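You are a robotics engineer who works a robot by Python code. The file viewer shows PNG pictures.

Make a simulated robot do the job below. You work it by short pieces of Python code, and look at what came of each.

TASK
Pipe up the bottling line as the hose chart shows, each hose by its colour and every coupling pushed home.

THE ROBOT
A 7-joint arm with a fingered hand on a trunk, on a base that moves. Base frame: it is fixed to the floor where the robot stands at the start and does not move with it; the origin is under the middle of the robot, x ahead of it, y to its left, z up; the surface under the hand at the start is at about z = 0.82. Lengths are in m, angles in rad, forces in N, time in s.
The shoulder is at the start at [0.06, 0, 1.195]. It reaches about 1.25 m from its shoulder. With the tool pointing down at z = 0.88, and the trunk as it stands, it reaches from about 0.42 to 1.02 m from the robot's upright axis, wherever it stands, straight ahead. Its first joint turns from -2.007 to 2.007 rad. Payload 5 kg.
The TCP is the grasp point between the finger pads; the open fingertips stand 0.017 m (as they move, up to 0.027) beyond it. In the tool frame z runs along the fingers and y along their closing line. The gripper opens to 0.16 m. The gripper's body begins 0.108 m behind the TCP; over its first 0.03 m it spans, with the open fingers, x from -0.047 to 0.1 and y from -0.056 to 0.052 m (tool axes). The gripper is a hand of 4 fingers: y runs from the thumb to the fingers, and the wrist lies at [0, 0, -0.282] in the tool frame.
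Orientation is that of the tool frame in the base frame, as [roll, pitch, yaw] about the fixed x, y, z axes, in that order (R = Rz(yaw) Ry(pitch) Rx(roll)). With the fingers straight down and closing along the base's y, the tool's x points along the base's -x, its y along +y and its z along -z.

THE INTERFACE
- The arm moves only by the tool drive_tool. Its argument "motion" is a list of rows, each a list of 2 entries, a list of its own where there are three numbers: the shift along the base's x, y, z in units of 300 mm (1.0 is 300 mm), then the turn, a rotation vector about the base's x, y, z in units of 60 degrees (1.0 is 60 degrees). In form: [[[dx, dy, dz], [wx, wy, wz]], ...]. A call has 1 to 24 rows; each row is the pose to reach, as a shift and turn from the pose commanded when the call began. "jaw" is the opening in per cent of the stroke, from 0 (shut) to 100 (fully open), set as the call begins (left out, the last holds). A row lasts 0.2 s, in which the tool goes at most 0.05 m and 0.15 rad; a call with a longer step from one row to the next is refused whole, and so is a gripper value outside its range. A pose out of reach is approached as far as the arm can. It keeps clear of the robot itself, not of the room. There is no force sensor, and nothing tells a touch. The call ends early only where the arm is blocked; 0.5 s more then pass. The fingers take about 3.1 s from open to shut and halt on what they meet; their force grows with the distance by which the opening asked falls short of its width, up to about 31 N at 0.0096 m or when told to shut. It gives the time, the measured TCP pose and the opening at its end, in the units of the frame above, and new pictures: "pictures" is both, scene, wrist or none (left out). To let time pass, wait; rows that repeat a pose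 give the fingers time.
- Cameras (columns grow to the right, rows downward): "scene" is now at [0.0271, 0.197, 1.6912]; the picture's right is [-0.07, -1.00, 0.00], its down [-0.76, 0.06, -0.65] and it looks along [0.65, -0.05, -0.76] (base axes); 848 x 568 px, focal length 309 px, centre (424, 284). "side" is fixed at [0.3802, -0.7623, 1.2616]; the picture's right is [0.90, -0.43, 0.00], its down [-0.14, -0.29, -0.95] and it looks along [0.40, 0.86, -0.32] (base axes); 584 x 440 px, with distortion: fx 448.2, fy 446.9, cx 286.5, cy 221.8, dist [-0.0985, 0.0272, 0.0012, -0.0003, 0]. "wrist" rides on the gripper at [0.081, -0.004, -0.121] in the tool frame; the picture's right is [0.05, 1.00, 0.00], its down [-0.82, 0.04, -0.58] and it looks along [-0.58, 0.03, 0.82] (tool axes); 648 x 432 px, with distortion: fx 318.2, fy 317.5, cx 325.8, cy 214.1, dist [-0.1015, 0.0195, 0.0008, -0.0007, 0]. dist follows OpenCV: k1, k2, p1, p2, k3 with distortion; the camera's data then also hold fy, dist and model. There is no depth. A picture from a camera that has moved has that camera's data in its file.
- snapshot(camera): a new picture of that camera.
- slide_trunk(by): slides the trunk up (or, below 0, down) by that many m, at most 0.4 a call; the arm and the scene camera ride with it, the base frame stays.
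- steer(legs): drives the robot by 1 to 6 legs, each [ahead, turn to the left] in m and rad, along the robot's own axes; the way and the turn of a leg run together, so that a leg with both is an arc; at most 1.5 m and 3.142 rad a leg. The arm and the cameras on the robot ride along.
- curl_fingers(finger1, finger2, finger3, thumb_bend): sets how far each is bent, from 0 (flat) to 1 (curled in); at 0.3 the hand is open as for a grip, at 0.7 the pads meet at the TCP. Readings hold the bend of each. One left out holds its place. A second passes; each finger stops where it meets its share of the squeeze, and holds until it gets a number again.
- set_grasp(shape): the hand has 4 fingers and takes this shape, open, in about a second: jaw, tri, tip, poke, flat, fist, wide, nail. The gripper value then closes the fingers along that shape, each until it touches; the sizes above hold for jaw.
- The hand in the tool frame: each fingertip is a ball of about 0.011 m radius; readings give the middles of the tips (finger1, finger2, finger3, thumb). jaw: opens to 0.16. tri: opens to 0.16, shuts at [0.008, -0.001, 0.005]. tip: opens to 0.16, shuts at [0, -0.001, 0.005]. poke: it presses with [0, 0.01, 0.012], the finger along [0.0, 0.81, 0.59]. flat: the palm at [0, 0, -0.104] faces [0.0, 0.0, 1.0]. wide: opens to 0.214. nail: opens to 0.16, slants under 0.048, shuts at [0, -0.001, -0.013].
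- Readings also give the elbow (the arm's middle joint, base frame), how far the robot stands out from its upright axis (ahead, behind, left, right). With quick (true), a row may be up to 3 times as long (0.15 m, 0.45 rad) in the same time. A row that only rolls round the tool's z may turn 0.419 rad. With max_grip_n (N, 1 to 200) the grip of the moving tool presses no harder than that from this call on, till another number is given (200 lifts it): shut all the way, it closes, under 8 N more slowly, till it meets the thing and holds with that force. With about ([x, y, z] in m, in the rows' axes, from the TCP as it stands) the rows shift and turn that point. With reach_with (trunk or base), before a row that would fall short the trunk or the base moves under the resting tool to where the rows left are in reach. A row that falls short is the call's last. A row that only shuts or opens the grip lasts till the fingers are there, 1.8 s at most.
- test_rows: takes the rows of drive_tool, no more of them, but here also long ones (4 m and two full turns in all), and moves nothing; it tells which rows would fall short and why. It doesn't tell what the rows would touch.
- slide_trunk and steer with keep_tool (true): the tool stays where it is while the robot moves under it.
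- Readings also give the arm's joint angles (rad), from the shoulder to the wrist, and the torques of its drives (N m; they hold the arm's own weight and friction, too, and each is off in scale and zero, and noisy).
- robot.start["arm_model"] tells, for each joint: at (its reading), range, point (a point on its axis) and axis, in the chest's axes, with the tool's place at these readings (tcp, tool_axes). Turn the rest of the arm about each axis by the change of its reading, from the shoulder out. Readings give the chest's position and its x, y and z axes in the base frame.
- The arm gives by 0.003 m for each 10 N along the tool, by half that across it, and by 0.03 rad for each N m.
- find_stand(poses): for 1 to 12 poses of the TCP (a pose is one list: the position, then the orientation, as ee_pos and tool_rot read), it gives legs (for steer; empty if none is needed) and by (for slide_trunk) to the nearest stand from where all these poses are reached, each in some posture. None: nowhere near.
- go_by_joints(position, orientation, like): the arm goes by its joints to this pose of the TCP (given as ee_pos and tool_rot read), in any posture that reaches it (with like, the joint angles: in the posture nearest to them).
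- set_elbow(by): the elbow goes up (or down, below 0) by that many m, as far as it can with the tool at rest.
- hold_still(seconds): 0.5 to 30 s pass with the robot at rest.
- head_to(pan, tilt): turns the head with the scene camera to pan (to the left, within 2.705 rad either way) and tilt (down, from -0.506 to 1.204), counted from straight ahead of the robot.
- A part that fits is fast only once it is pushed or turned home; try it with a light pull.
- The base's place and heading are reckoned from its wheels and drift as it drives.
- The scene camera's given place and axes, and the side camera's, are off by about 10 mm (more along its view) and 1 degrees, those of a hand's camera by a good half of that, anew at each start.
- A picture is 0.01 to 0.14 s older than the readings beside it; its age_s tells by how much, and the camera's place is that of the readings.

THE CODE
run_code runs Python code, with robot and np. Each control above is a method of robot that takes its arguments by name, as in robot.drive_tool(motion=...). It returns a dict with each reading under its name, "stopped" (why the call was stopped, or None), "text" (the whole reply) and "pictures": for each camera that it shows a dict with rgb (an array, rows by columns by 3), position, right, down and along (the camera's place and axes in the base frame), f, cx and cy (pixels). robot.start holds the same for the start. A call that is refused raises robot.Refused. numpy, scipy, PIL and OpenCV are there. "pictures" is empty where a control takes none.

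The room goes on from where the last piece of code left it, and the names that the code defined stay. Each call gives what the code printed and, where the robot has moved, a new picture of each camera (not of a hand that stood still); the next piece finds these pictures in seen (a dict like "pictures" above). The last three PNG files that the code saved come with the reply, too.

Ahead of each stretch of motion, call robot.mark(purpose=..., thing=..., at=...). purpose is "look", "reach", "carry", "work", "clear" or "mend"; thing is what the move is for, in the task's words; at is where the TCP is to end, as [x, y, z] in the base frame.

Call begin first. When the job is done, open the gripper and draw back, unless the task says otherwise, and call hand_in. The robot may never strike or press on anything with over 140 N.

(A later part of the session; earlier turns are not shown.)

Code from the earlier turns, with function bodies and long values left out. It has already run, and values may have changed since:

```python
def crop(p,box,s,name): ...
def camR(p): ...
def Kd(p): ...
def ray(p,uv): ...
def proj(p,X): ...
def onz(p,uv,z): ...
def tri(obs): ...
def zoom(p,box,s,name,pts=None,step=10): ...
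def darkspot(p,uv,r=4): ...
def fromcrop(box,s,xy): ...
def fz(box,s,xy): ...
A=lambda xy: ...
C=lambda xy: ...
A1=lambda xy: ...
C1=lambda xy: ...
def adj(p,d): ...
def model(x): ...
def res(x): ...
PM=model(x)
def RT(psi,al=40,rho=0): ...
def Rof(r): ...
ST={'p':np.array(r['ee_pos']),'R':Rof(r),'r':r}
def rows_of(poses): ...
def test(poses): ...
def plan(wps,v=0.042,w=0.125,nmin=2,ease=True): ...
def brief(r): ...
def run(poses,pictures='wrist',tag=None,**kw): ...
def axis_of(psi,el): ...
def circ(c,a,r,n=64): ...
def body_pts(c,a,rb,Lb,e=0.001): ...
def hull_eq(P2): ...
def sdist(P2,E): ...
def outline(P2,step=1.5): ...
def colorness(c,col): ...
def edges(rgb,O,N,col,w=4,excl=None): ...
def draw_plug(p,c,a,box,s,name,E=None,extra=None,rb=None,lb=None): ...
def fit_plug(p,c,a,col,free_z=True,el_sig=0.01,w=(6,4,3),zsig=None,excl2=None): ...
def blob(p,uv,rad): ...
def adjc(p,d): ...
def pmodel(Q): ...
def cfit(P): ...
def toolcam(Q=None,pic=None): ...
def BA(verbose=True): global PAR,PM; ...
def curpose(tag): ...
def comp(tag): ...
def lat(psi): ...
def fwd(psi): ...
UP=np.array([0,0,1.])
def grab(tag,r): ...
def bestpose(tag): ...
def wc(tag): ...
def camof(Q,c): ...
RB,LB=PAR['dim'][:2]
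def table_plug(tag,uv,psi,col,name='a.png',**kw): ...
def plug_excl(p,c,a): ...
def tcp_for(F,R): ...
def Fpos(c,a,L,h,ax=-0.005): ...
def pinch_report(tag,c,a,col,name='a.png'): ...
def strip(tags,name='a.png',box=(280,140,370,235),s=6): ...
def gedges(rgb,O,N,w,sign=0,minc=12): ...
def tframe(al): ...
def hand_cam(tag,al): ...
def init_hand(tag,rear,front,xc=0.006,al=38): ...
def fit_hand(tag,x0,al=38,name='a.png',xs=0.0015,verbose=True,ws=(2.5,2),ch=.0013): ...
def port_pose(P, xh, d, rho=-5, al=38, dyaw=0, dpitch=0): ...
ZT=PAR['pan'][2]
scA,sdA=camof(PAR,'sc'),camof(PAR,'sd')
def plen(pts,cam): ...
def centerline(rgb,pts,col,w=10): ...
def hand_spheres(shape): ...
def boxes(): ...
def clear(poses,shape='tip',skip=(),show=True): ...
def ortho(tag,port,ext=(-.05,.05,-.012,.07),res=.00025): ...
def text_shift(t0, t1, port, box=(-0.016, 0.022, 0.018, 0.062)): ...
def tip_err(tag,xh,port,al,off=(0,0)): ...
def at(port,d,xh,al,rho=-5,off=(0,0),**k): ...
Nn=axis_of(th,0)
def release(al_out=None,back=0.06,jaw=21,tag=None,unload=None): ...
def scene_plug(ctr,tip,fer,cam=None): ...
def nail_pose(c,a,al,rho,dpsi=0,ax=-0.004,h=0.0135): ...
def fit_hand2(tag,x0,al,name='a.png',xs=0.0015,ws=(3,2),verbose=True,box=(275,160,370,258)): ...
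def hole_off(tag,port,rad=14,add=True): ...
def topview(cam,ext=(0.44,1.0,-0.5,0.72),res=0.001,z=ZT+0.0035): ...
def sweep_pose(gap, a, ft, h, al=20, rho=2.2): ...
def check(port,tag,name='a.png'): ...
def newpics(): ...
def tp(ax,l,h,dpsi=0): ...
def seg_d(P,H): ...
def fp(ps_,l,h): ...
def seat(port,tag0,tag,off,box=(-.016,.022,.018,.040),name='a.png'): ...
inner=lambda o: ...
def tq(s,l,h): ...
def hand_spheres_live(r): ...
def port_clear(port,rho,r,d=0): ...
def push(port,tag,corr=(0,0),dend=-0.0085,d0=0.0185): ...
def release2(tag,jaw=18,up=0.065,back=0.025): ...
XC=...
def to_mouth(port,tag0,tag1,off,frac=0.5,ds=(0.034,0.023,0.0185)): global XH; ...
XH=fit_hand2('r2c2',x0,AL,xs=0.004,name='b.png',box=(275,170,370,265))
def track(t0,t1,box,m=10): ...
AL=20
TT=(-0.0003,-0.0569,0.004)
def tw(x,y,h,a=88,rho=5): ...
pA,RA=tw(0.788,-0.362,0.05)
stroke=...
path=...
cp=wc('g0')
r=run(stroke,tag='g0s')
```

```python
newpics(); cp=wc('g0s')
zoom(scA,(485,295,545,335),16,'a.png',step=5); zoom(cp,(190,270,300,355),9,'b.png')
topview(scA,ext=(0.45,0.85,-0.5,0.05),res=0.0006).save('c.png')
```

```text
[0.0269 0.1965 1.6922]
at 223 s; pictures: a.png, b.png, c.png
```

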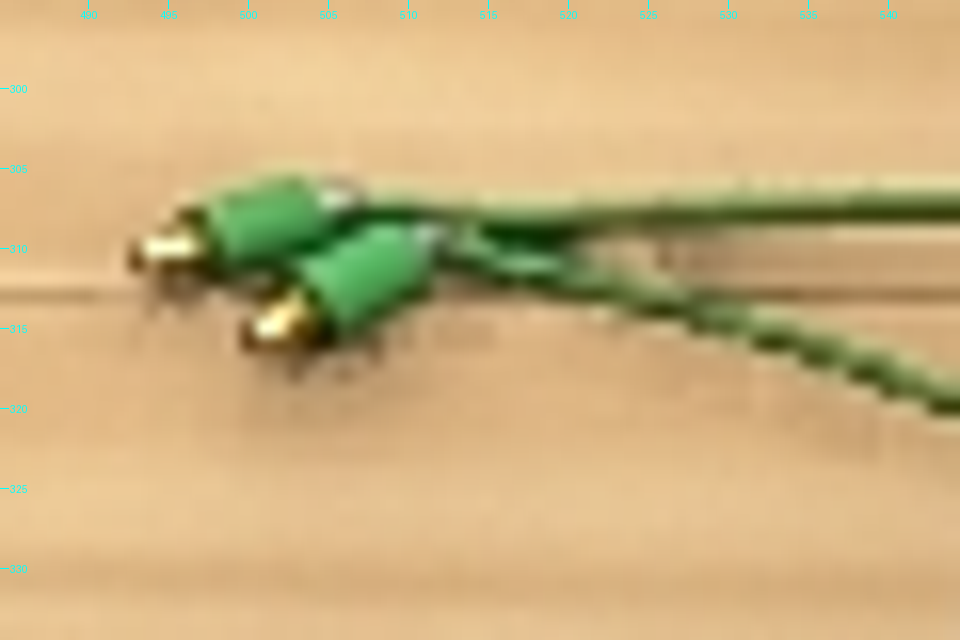

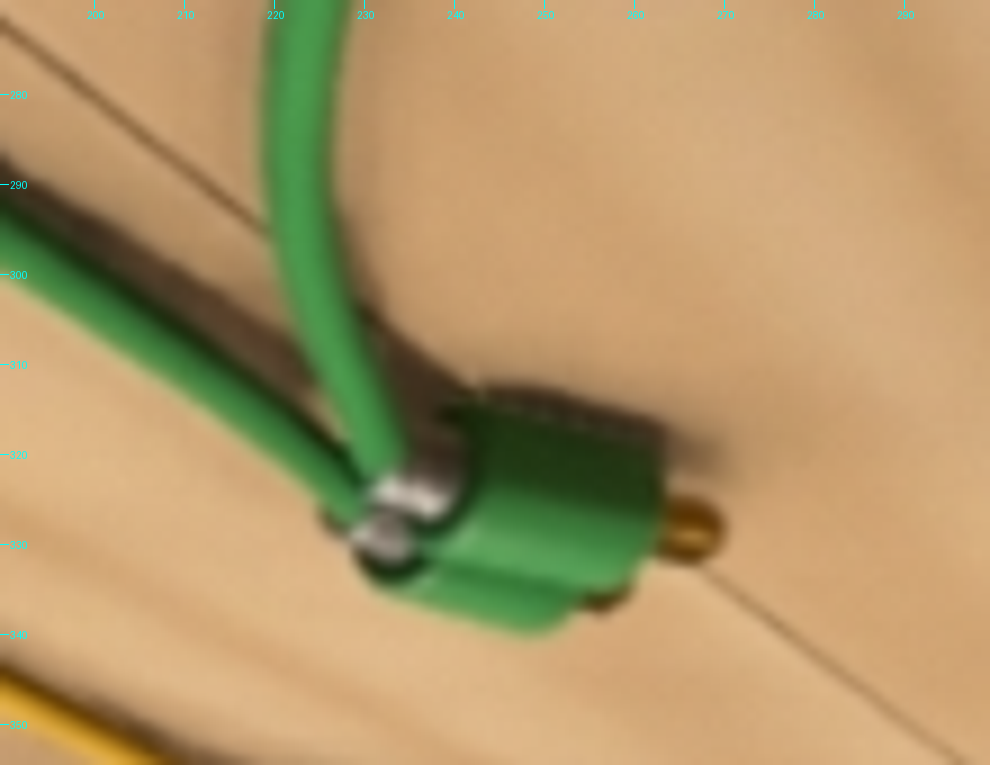

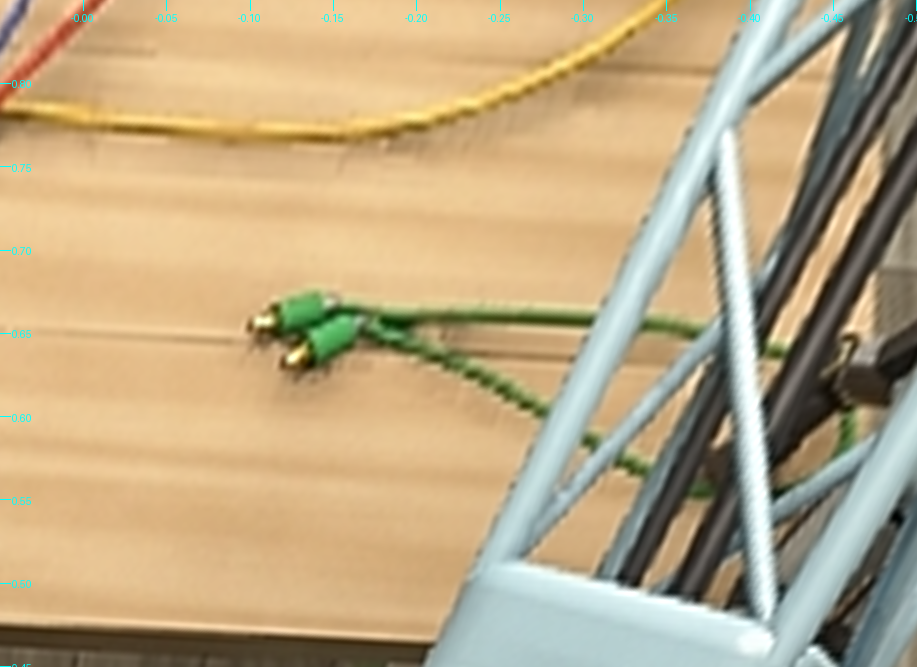

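```python
g1,a1=scene_plug((501,308),(492.5,310.5),(507,306.3)); g2,a2=scene_plug((507.2,311.7),(499.8,316),(512.3,308.8)); print(g1,a1,g2,a2)
for uv in [(520,311.8),(530,314.5),(544,319.6),(520,308),(530,307.5),(544,307.3)]: print(np.round(onz(scA,uv,ZT+.004)[:2],3),end=' ')
P=[(0.574,-0.365,77),(0.598,-0.332,81),(0.622,-0.292,85),(0.633,-0.255,89),(0.633,-0.225,92),(0.625,-0.198,95),(0.614,-0.176,98),(0.602,-0.161,100),(0.594,-0.154,101),(0.591,-0.152,101)]
rows=[tw(x,y,0.0138,a_) for x,y,a_ in P]
pg,Rg=nail_pose(g1,a1,AL,2.2,dpsi=1,ax=-0.0055,h=0.0118)
t=robot.test_rows(motion=rows_of(rows+[(pg+UP*.03,Rg),(pg,Rg)]))['text']; print(t)
if t.startswith('every'):
    robot.mark(purpose="reach",thing="green hose coupling",at=list(map(float,rows[-1][0])))
    r=run(rows,tag='g2sw')
```

```text
[ 0.6607 -0.1284  0.8305] 105.73955379490586 [ 0.6437 -0.1463  0.8305] 118.99115397020404
[ 0.645 -0.193] [ 0.631 -0.225] [ 0.608 -0.266] [ 0.661 -0.197] [ 0.661 -0.233] [ 0.66  -0.283] every row is in reach
fingertips at the last pose, as now bent (base frame): [[0.549, -0.198, 0.83], [0.606, -0.144, 0.817], [0.535, -0.143, 0.849], [0.713, -0.113, 0.815]]
t 225.6 stopped None pos [0.5354, -0.1648, 0.8438] err mm [-0.6 -0.4  0.1] rot err deg [-0.   -0.23 -0.05] grip 0.0884
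  q [-0.051, 0.887, -0.628, 2.03, -2.203, -0.923, -1.433] tau [-4.3, -32.81, -6.8, -3.37, -0.46, -0.96, -0.14] 
  tips [[0.0299, 0.1248, -0.0153], [-0.0004, 0.054, 0.007], [-0.0303, 0.1233, -0.0133], [0.0, -0.058, 0.0047]] chest [-0.0006, -0.0012, 1.1954] elbow [0.4682, -0.0045, 1.4823]
at 226 s; pictures: scene, wrist, side
```

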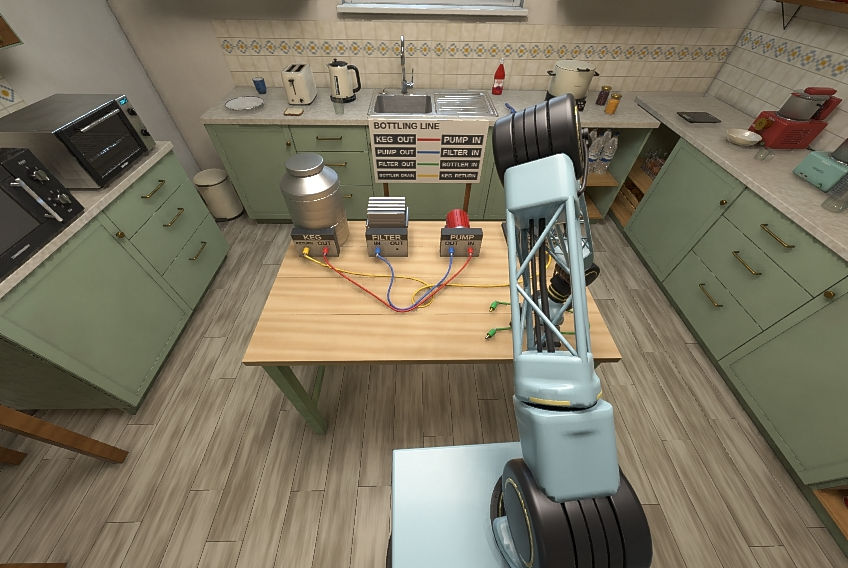

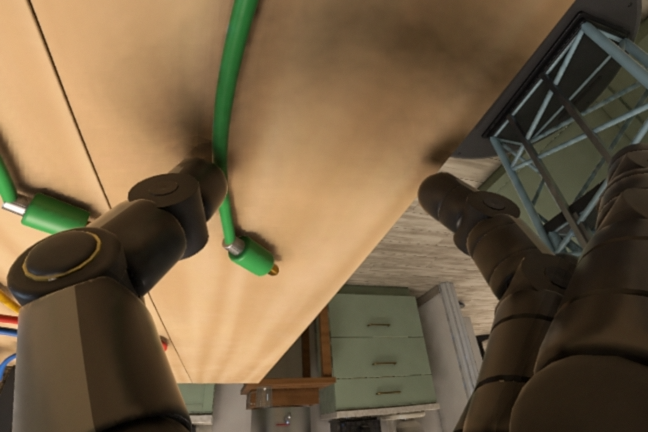

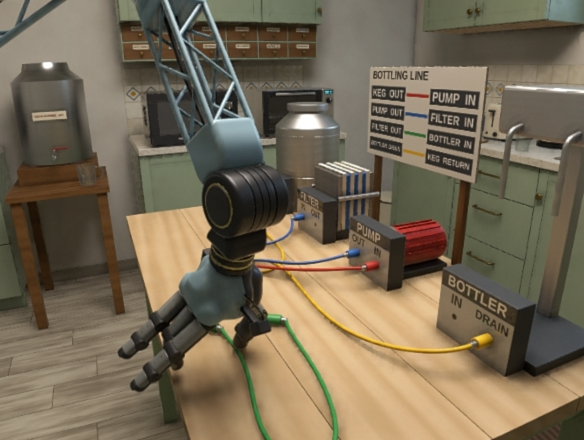

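```python
newpics(); cp=wc('g2sw')
zoom(scA,(475,292,525,345),16,'c.png',step=5)
g1,a1=table_plug('g2sw',(55,215),128,'g','a.png',excl2=lambda o:o[1]>226 and o[0]>50)
g2,a2=table_plug('g2sw',(252,255),128,'g','b.png')
pg,Rg=nail_pose(g1,a1,AL,2.2,dpsi=1,ax=-0.0055,h=0.0118); pp=pg+UP*0.024
p0=ST['p']
path=plan([(p0+UP*0.022+[0.006,0,0],ST['R']),((p0+pp)/2*[1,1,0]+[0,0,p0[2]+0.028],RT((101+a1)/2,AL,3.5)),(pp+lat(a1)*0.012+UP*.012,Rg),(pp,Rg)],v=0.03,w=0.11); print(len(path))
print(robot.test_rows(motion=rows_of(path+[(pg,Rg)]))['text'])
```

```text
[0.027  0.1968 1.6922]
[ 0.6731 -0.1064  0.8305] [144.3599  -0.0914] 72 0.4
[ 0.5639 -0.0743  0.8299] [128.4375  -0.3393] 60 0.28
10
every row is in reach
fingertips at the last pose, as now bent (base frame): [[0.629, -0.23, 0.83], [0.64, -0.152, 0.817], [0.584, -0.196, 0.849], [0.704, -0.061, 0.815]]
at 226 s; pictures: scene, wrist, side, c.png, a.png, b.png
```

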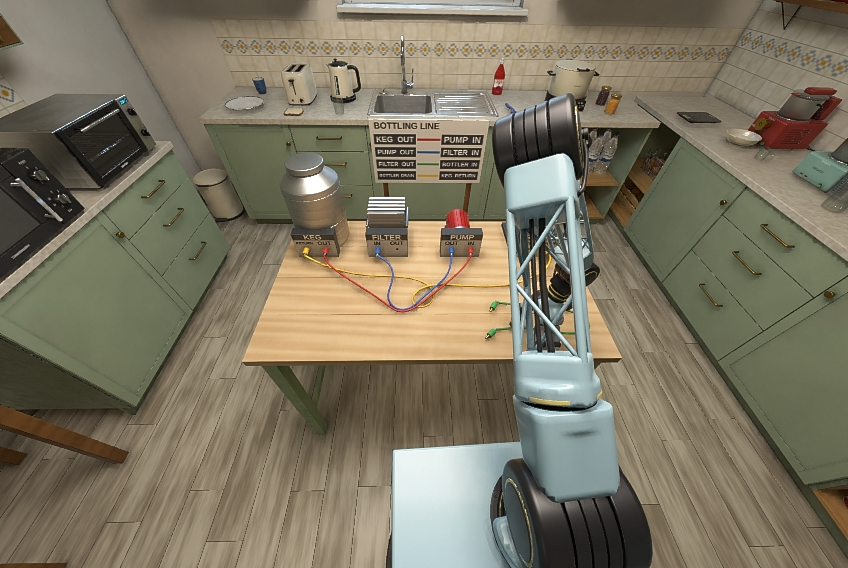

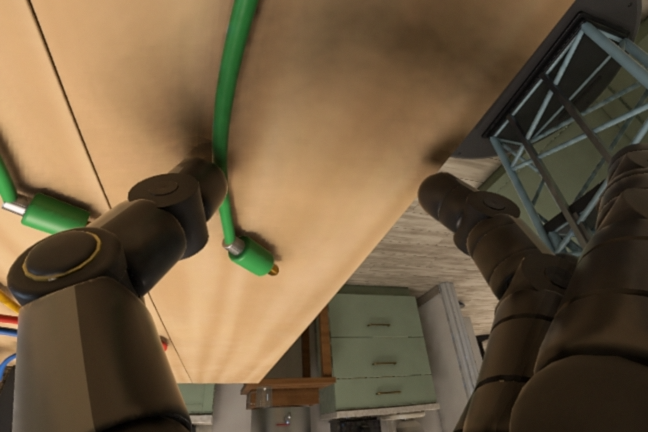

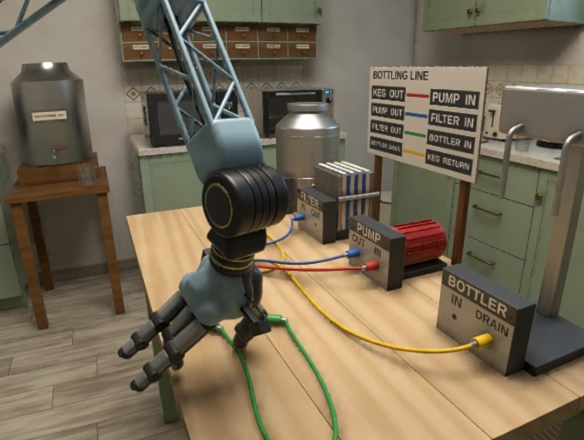

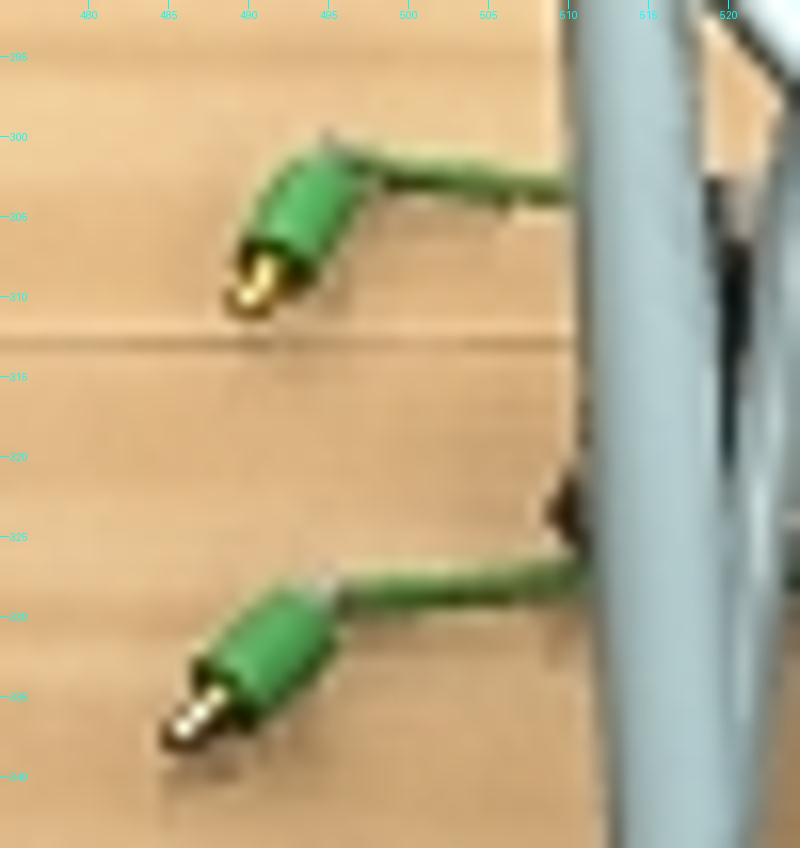

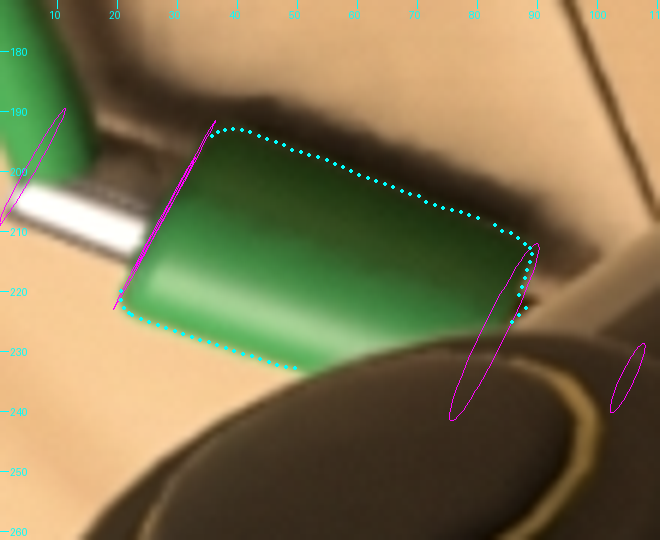

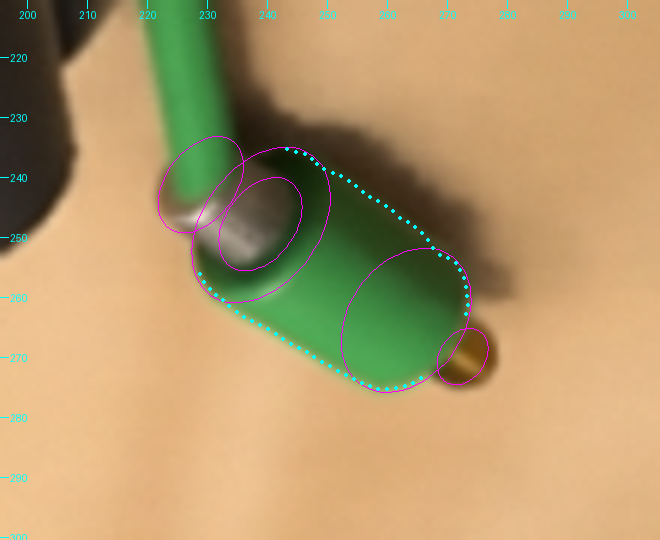

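```python
robot.mark(purpose="reach",thing="green hose coupling",at=list(map(float,pg)))
r=run(path,jaw=18,tag='g1pre')
g1,a1=pinch_report('g1pre',g1,a1,'g')
```

```text
t 228.1 stopped None pos [0.6732, -0.1099, 0.8452] err mm [ 0.  -1.3 -0. ] rot err deg [-0.03  0.03 -0.07] grip 0.0281
  q [-0.164, 1.002, -0.557, 1.635, -2.506, -1.068, -1.651] tau [-3.62, -40.99, -7.72, -7.29, -0.1, -0.62, -0.37] 
  tips [[0.0299, 0.1248, -0.0153], [0.0007, 0.0234, -0.012], [-0.0302, 0.1249, -0.0137], [0.0002, -0.0273, -0.0138]] chest [-0.0004, -0.0013, 1.1951] elbow [0.498, 0.0491, 1.4309]
[ 0.673  -0.1036  0.828 ] [145.1543   1.4635] 84 0.28
[[-37.2 129.4  26.3]
 [ -8.4  27.9  29.3]
 [ 19.8 128.9  45.4]
 [ -8.4 -22.9  29.1]] [0.033  0.036  0.0521 0.0358]
at 228 s; pictures: scene, wrist, side, a.png
```

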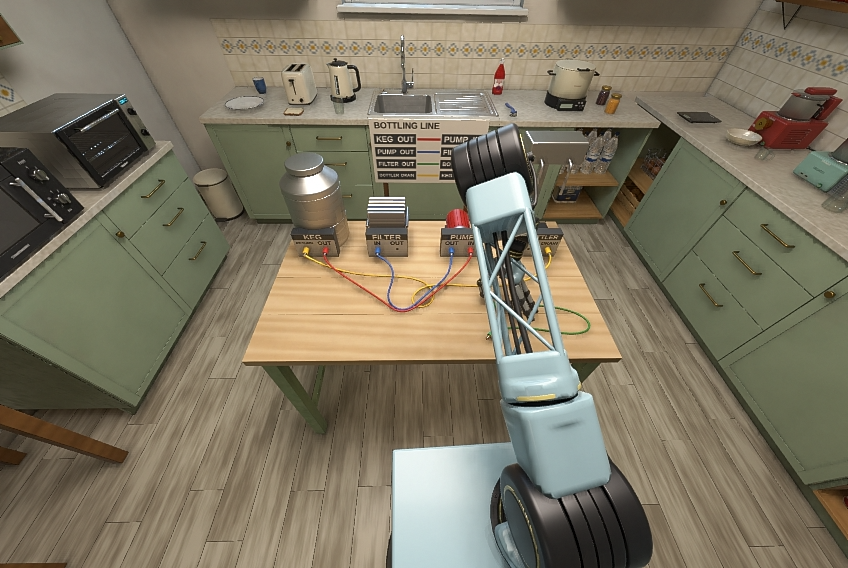

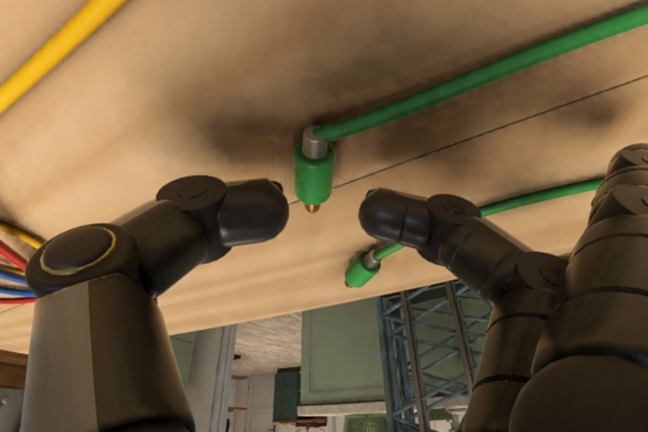

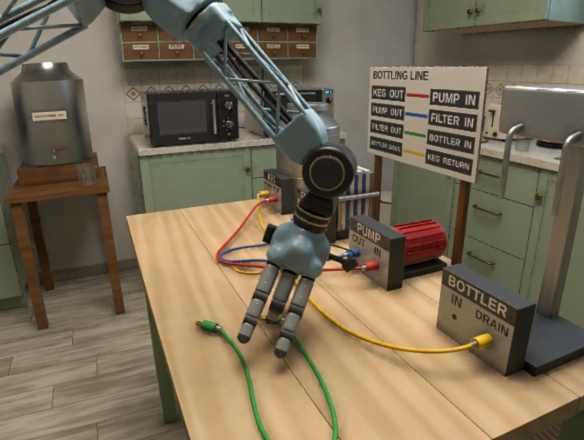

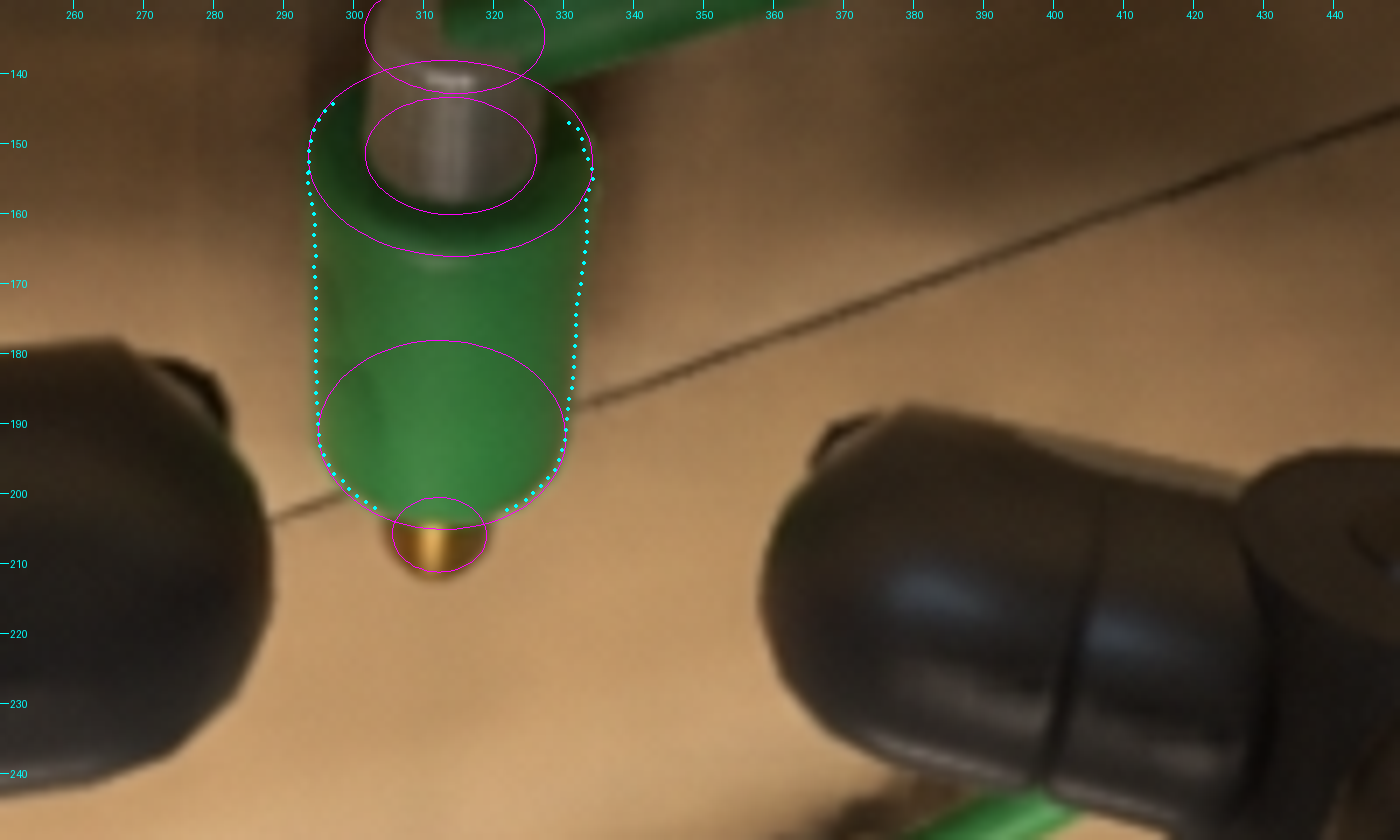

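```python
def onplane(tag,c,z):
    o=wc(tag)['position']; return o+(c-o)*(z-o[2])/(c[2]-o[2])
g1=onplane('g1pre',g1,ZT+RB-0.0008); print(g1)
pg,Rg=nail_pose(g1,a1,AL,2.2,dpsi=0.5,ax=-0.0062,h=0.0116); pg=pg-lat(a1)*0.0005
r=run([(pg+UP*h,Rg) for h in (.014,.004,0)],pictures=None)
r=run([(pg,Rg)],jaw=0,tag='g1c')
T=np.array(r['fingertips']); ok=0.031<T[1,1]-T[3,1]<0.0352; print('pinch width',T[1,1]-T[3,1],ok)
def lift_fit(tag):
    global XH,r
    r=robot.curl_fingers(finger1=0,finger3=0); print(r['fingertips'],r['grip_width'])
    r=run([(pg+UP*h,Rg) for h in (.005,.013,.023,.035)],tag=tag)
    x0=init_hand(tag,(321,193),(318,247),XC,AL)
    XH=fit_hand2(tag,x0,AL,ws=(5,3,2))
XC=0.0005
if ok:
    robot.mark(purpose="carry",thing="green hose coupling to BOTTLER IN",at=list(map(float,PM['BI']-Nn*0.06)))
    lift_fit('g1l')
    for rho in (0,-6,-10): port_clear('BI',rho,r)
```

```text
[ 0.6746 -0.1046  0.8297]
t 229.1 stopped None pos [0.6754, -0.107, 0.8215] err mm [-0.2 -0.3  0.5] rot err deg [-0.03  0.03  0.04] grip 0.0284
  q [-0.155, 1.038, -0.541, 1.618, -2.492, -1.047, -1.658] tau [-4.11, -41.32, -8.32, -6.72, -0.19, -0.71, -0.24] 
  tips [[0.0299, 0.1248, -0.0153], [0.0007, 0.0234, -0.012], [-0.0302, 0.1249, -0.0137], [0.0002, -0.0273, -0.0138]] chest [-0.0004, -0.0013, 1.1951] elbow [0.5061, 0.0501, 1.4187]
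t 230.6 stopped None pos [0.6747, -0.108, 0.8238] err mm [-0.9 -1.3  2.8] rot err deg [-0.6   0.16  0.06] grip 0.0124
  q [-0.162, 1.038, -0.548, 1.62, -2.498, -1.045, -1.651] tau [-4.73, -38.44, -6.56, -6.76, 0.22, -0.69, -0.34] 
  tips [[0.0295, 0.1198, -0.0116], [-0.0002, 0.0152, -0.0132], [-0.0302, 0.1132, -0.0052], [-0.0002, -0.0195, -0.0147]] chest [-0.0005, -0.0012, 1.1951] elbow [0.5086, 0.0515, 1.4183]
pinch width 0.0347 True
[[0.0303, 0.1258, -0.016], [0.0002, 0.0158, -0.0116], [-0.0301, 0.126, -0.0159], [-0.0002, -0.0195, -0.0147]] 0.1332
t 232.8 stopped None pos [0.6757, -0.106, 0.8555] err mm [ 0.1  0.7 -0.5] rot err deg [ 0.12 -0.14 -0.04] grip 0.1327
  q [-0.173, 0.988, -0.564, 1.634, -2.515, -1.08, -1.646] tau [-4.77, -40.45, -7.47, -7.92, -0.2, -0.97, -0.13] 
  tips [[0.0303, 0.1258, -0.016], [0.0002, 0.0158, -0.0116], [-0.0301, 0.126, -0.0159], [-0.0002, -0.0195, -0.0147]] chest [-0.0005, -0.0012, 1.195] elbow [0.4926, 0.0514, 1.441]
g1l c mm [ 1.5 -0.5  8.5] yaw,pitch [0.  1.8] tip [28.3 -0.5  9.3] 74 26 23 16 rms 0.41 pin bias -0.5 pads [-4.5 12.4]
BI 0 {'B': (np.float64(9.0), np.float64(5.1)), 'table': (np.float64(30.0), np.float64(34.1))}
BI -6 {'B': (np.float64(11.9), np.float64(5.1)), 'table': (np.float64(16.8), np.float64(33.5))}
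BI -10 {'B': (np.float64(14.2), np.float64(5.1)), 'table': (np.float64(8.1), np.float64(32.3))}
at 233 s; pictures: scene, wrist, side, a.png
```

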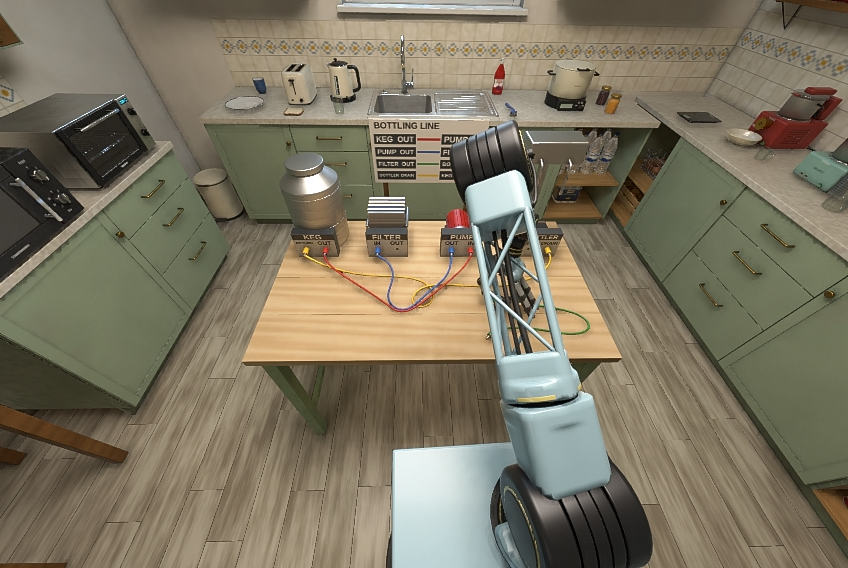

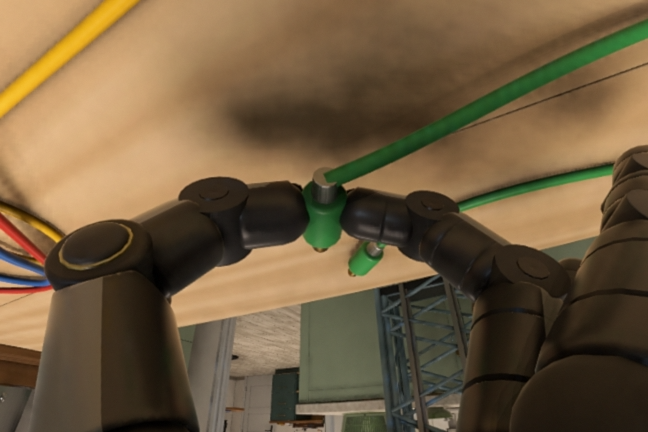

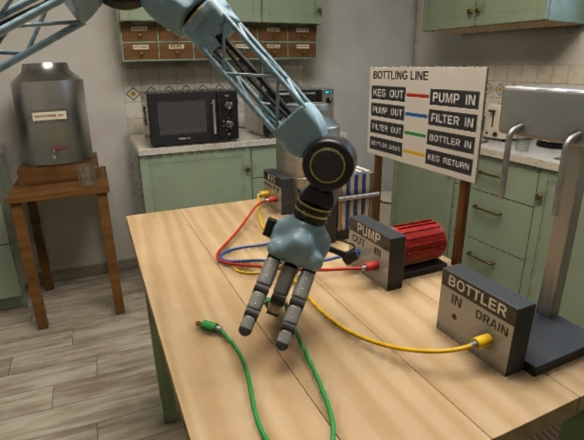

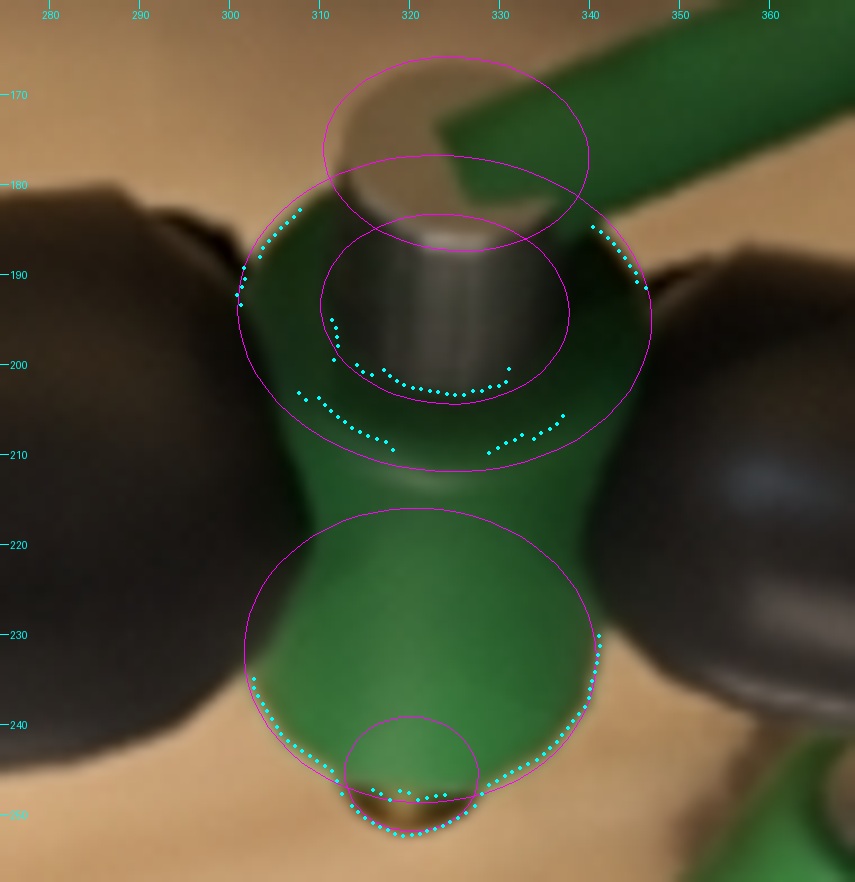

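```python
RHO=-6; XC=0.0012
ps,Rs=at('BI',0.042,XH,AL,RHO); print(ps)
path=plan([(ST['p']+[0.008,0.0,0.032],RT(137,20,2)),((0.755,-0.135,0.915),RT(92,20,0)),((0.83,-0.215,0.915),RT(38,20,-3)),(ps+[-0.008,0.012,0.022],RT(3,20,-5)),(ps,Rs)],v=0.028,w=0.135)
print(len(path)); clear(path,'nail')
t=robot.test_rows(motion=rows_of(path[1::2]+[at('BI',-0.009,XH,AL,RHO)]))['text']; print(t)
if t.startswith('every'):
    r=run(path,tag='g1s')
    XH=fit_hand2('g1s',np.r_[XC,XH[1:]],AL,ws=(4,3,2),box=(275,155,370,290))
    off=hole_off('g1s','BI',rad=11)
    tip_err('g1s',XH,'BI',AL,off)
```

```text
[ 0.8683 -0.29    0.8563]
22
clear: {'table': (17, 21, (0.03, 0.126, -0.016))}
every row is in reach
fingertips at the last pose, as now bent (base frame): [[0.891, -0.165, 0.849], [0.916, -0.275, 0.866], [0.948, -0.166, 0.868], [0.913, -0.31, 0.873]]
t 237.7 stopped None pos [0.8682, -0.2912, 0.8564] err mm [-0.1 -1.2  0.1] rot err deg [-0.19 -0.05 -0.  ] grip 0.1327
  q [-0.185, 1.189, -0.887, 1.473, -1.817, -0.738, 0.421] tau [-4.15, -43.54, -14.35, -8.65, 0.55, 0.4, -0.31] 
  tips [[0.0303, 0.1258, -0.016], [-0.0002, 0.0147, -0.0119], [-0.0301, 0.126, -0.0159], [-0.0002, -0.0195, -0.0147]] chest [-0.0004, -0.0013, 1.1951] elbow [0.5313, 0.0539, 1.3524]
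g1s c mm [ 1.3 -0.6  8.8] yaw,pitch [-0.3  2.4] tip [28.1 -0.7  9.9] 74 20 20 15 rms 0.4 pin bias -0.8 pads [-4.4 12.6]
BI hole [318.8452 270.1493] [15.5 17.5] off mm [-1.3358 -0.7898]
face gap 42.2 mm; tip left -0.2 up 1.6; yaw -0.3 pitch 0.7
at 238 s; pictures: scene, wrist, side, a.png
```

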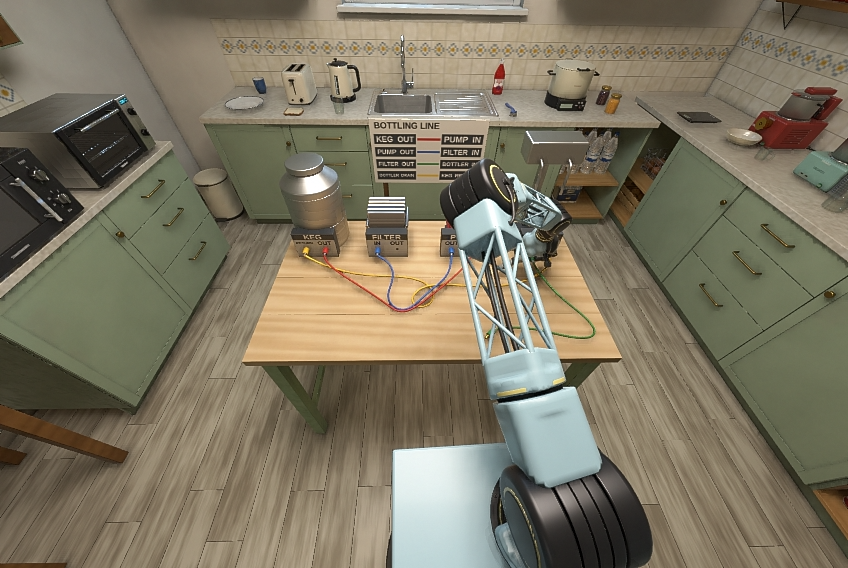

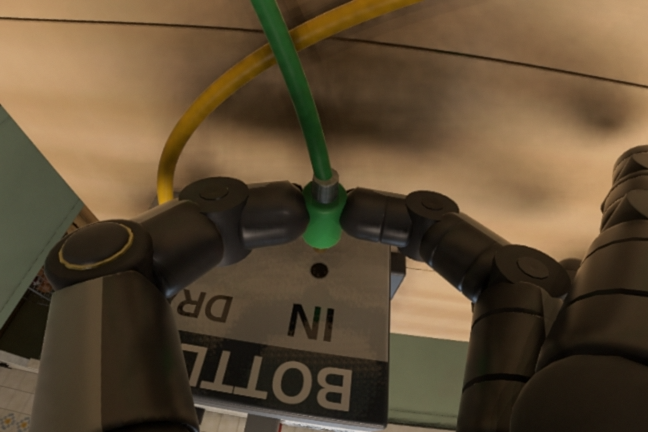

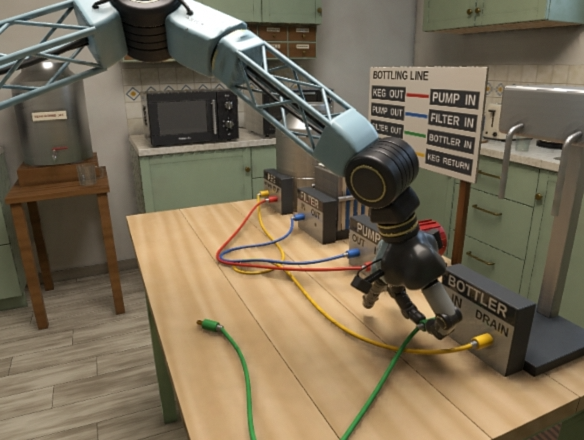

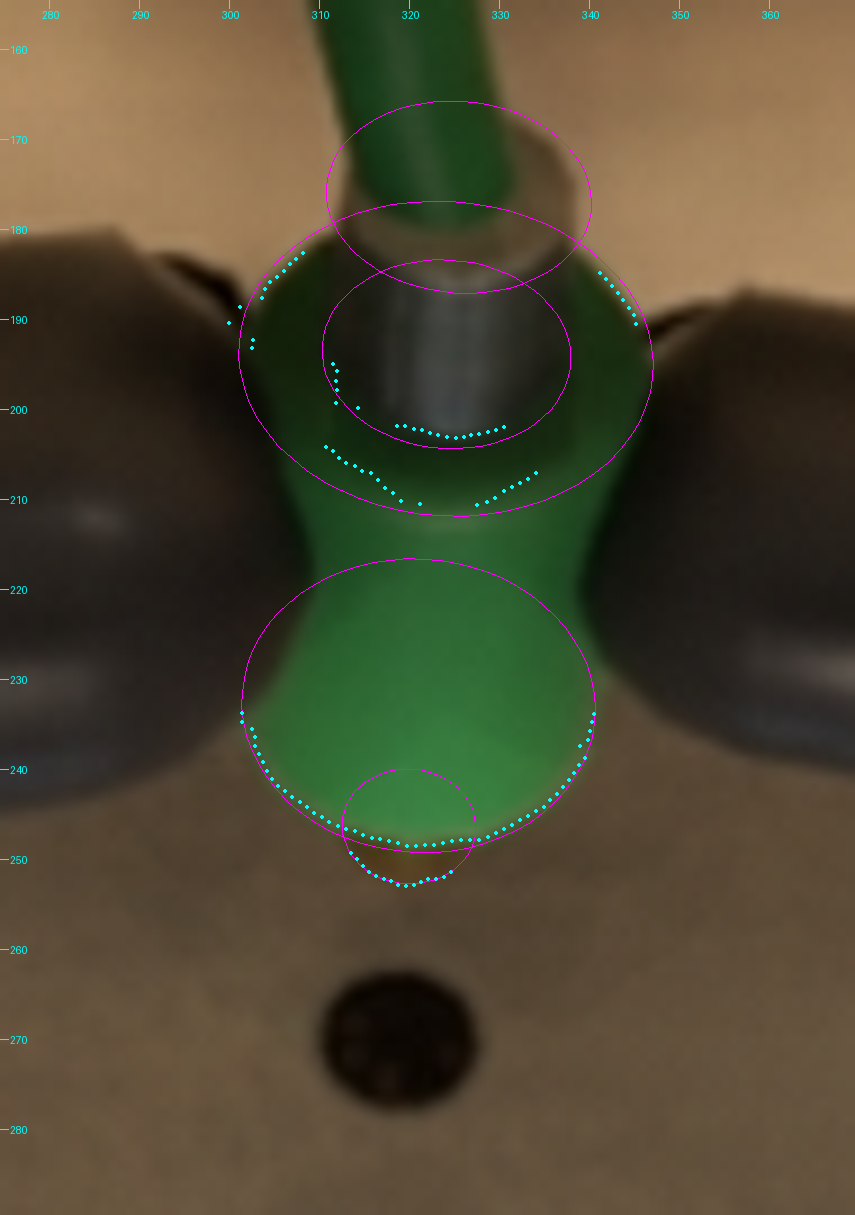

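```python
face,tip=to_mouth('BI','g1s','g1i',off,frac=np.array([0.0,0.9]),ds=(0.033,0.023,0.0185))
```

```text
t 238.7 stopped None pos [0.8917, -0.2922, 0.8555] err mm [-0.1 -1.1  0.3] rot err deg [-0.28 -0.14 -0.24] grip 0.1327
  q [-0.173, 1.229, -0.906, 1.382, -1.854, -0.775, 0.499] tau [-4.39, -44.06, -12.26, -7.53, 0.41, 0.4, -0.33] 
  tips [[0.0303, 0.1258, -0.016], [-0.0002, 0.0147, -0.0119], [-0.0301, 0.126, -0.0159], [-0.0002, -0.0195, -0.0147]] chest [-0.0004, -0.0013, 1.1951] elbow [0.5353, 0.0493, 1.3387]
g1i c mm [ 1.3 -0.6  8.9] yaw,pitch [-0.3  2.7] tip [28.1 -0.7 10.1] 75 28 25 17 rms 0.37 pin bias -0.8 pads [-4.4 12.6]
text shift [1.   1.25] 0.8736736178398132
face gap 18.5 mm; tip left -0.9 up -0.3; yaw -0.2 pitch 0.4
at 239 s; pictures: scene, wrist, side, a.png
```

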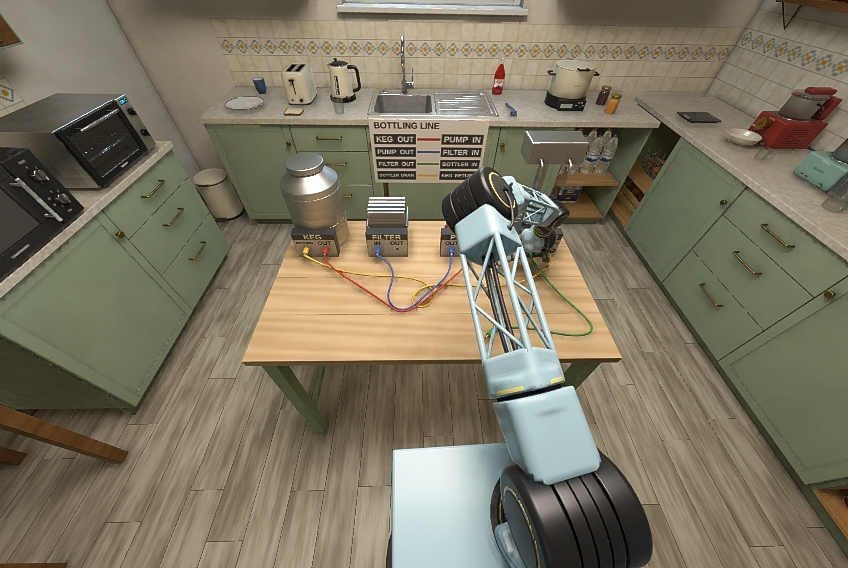

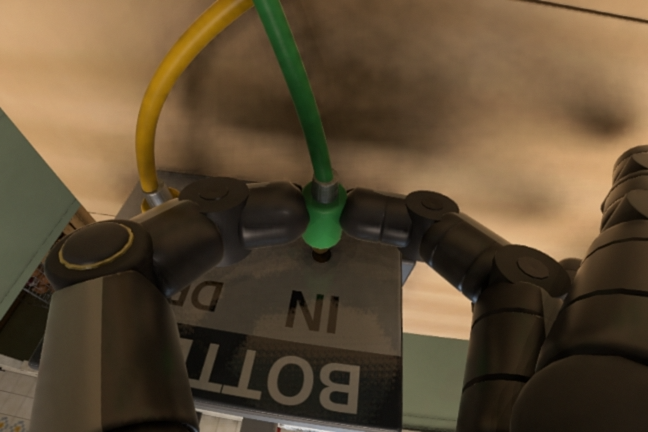

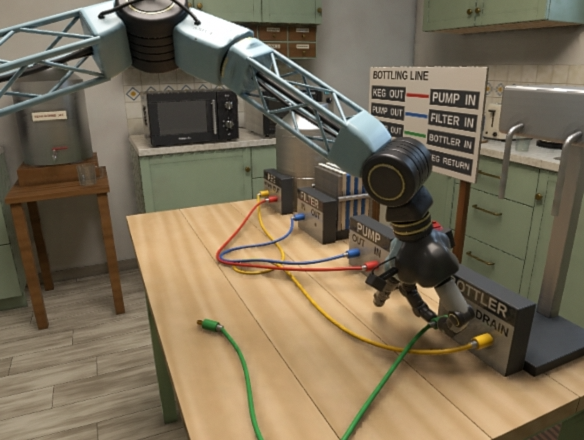

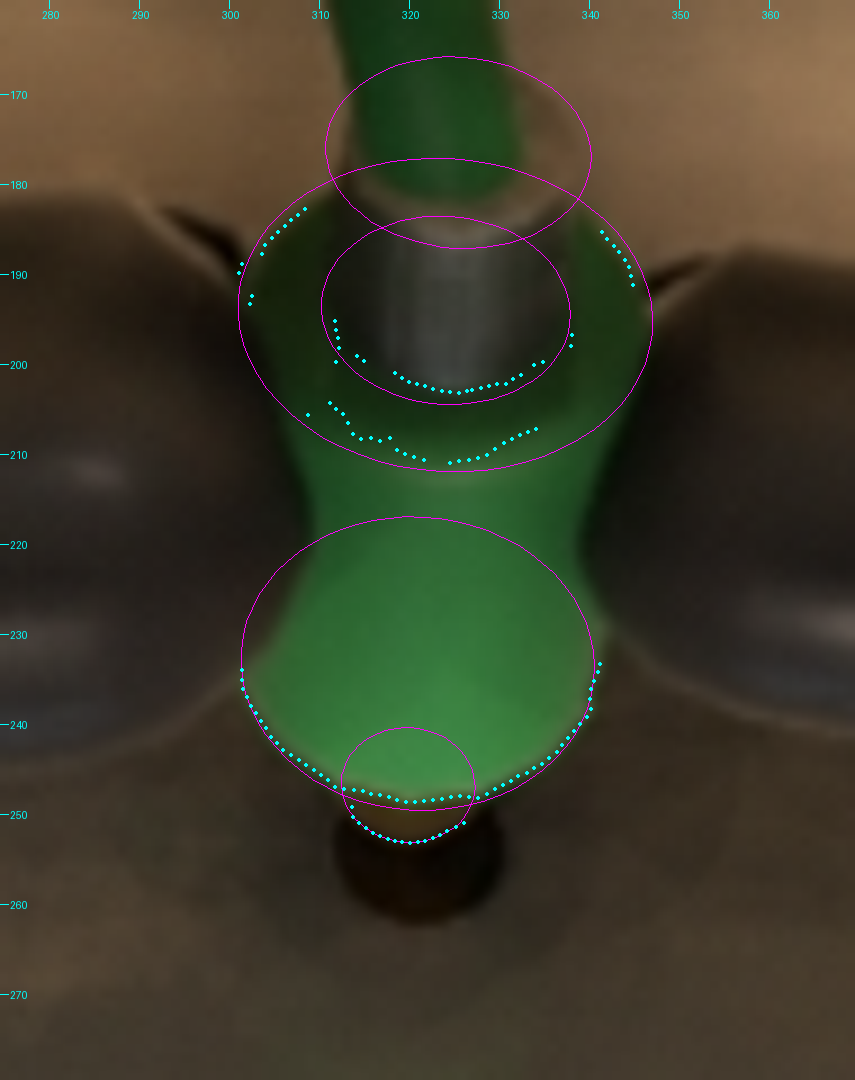

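```python
x=push('BI','g1p',corr=(0.0007,0.0002),dend=-0.009)
```

```text
t 240.0 stopped None pos [0.9102, -0.2921, 0.8549] err mm [-9.1 -0.5 -0.5] rot err deg [-0.06 -0.09 -0.28] grip 0.1326
  q [-0.159, 1.26, -0.918, 1.311, -1.874, -0.803, 0.559] tau [-6.94, -51.54, -14.46, -19.44, 4.02, 4.56, -0.21] 
  tips [[0.0303, 0.1258, -0.016], [-0.0001, 0.0164, -0.0129], [-0.0301, 0.126, -0.0159], [0.0003, -0.0177, -0.0151]] chest [-0.002, 0.0002, 1.1964] elbow [0.5418, 0.0422, 1.3257]
g1p c mm [ 2.  -0.2  8.4] yaw,pitch [0.  6.6] tip [28.6 -0.2 11.5] 79 25 22 11 rms 0.46 pin bias -1.0 pads [-4.9 13.1]
lag mm 9.114850364658754
face gap -0.5 mm; tip left 0.1 up 0.9; yaw 0.4 pitch 4.2
at 240 s; pictures: scene, wrist, side, a.png
```

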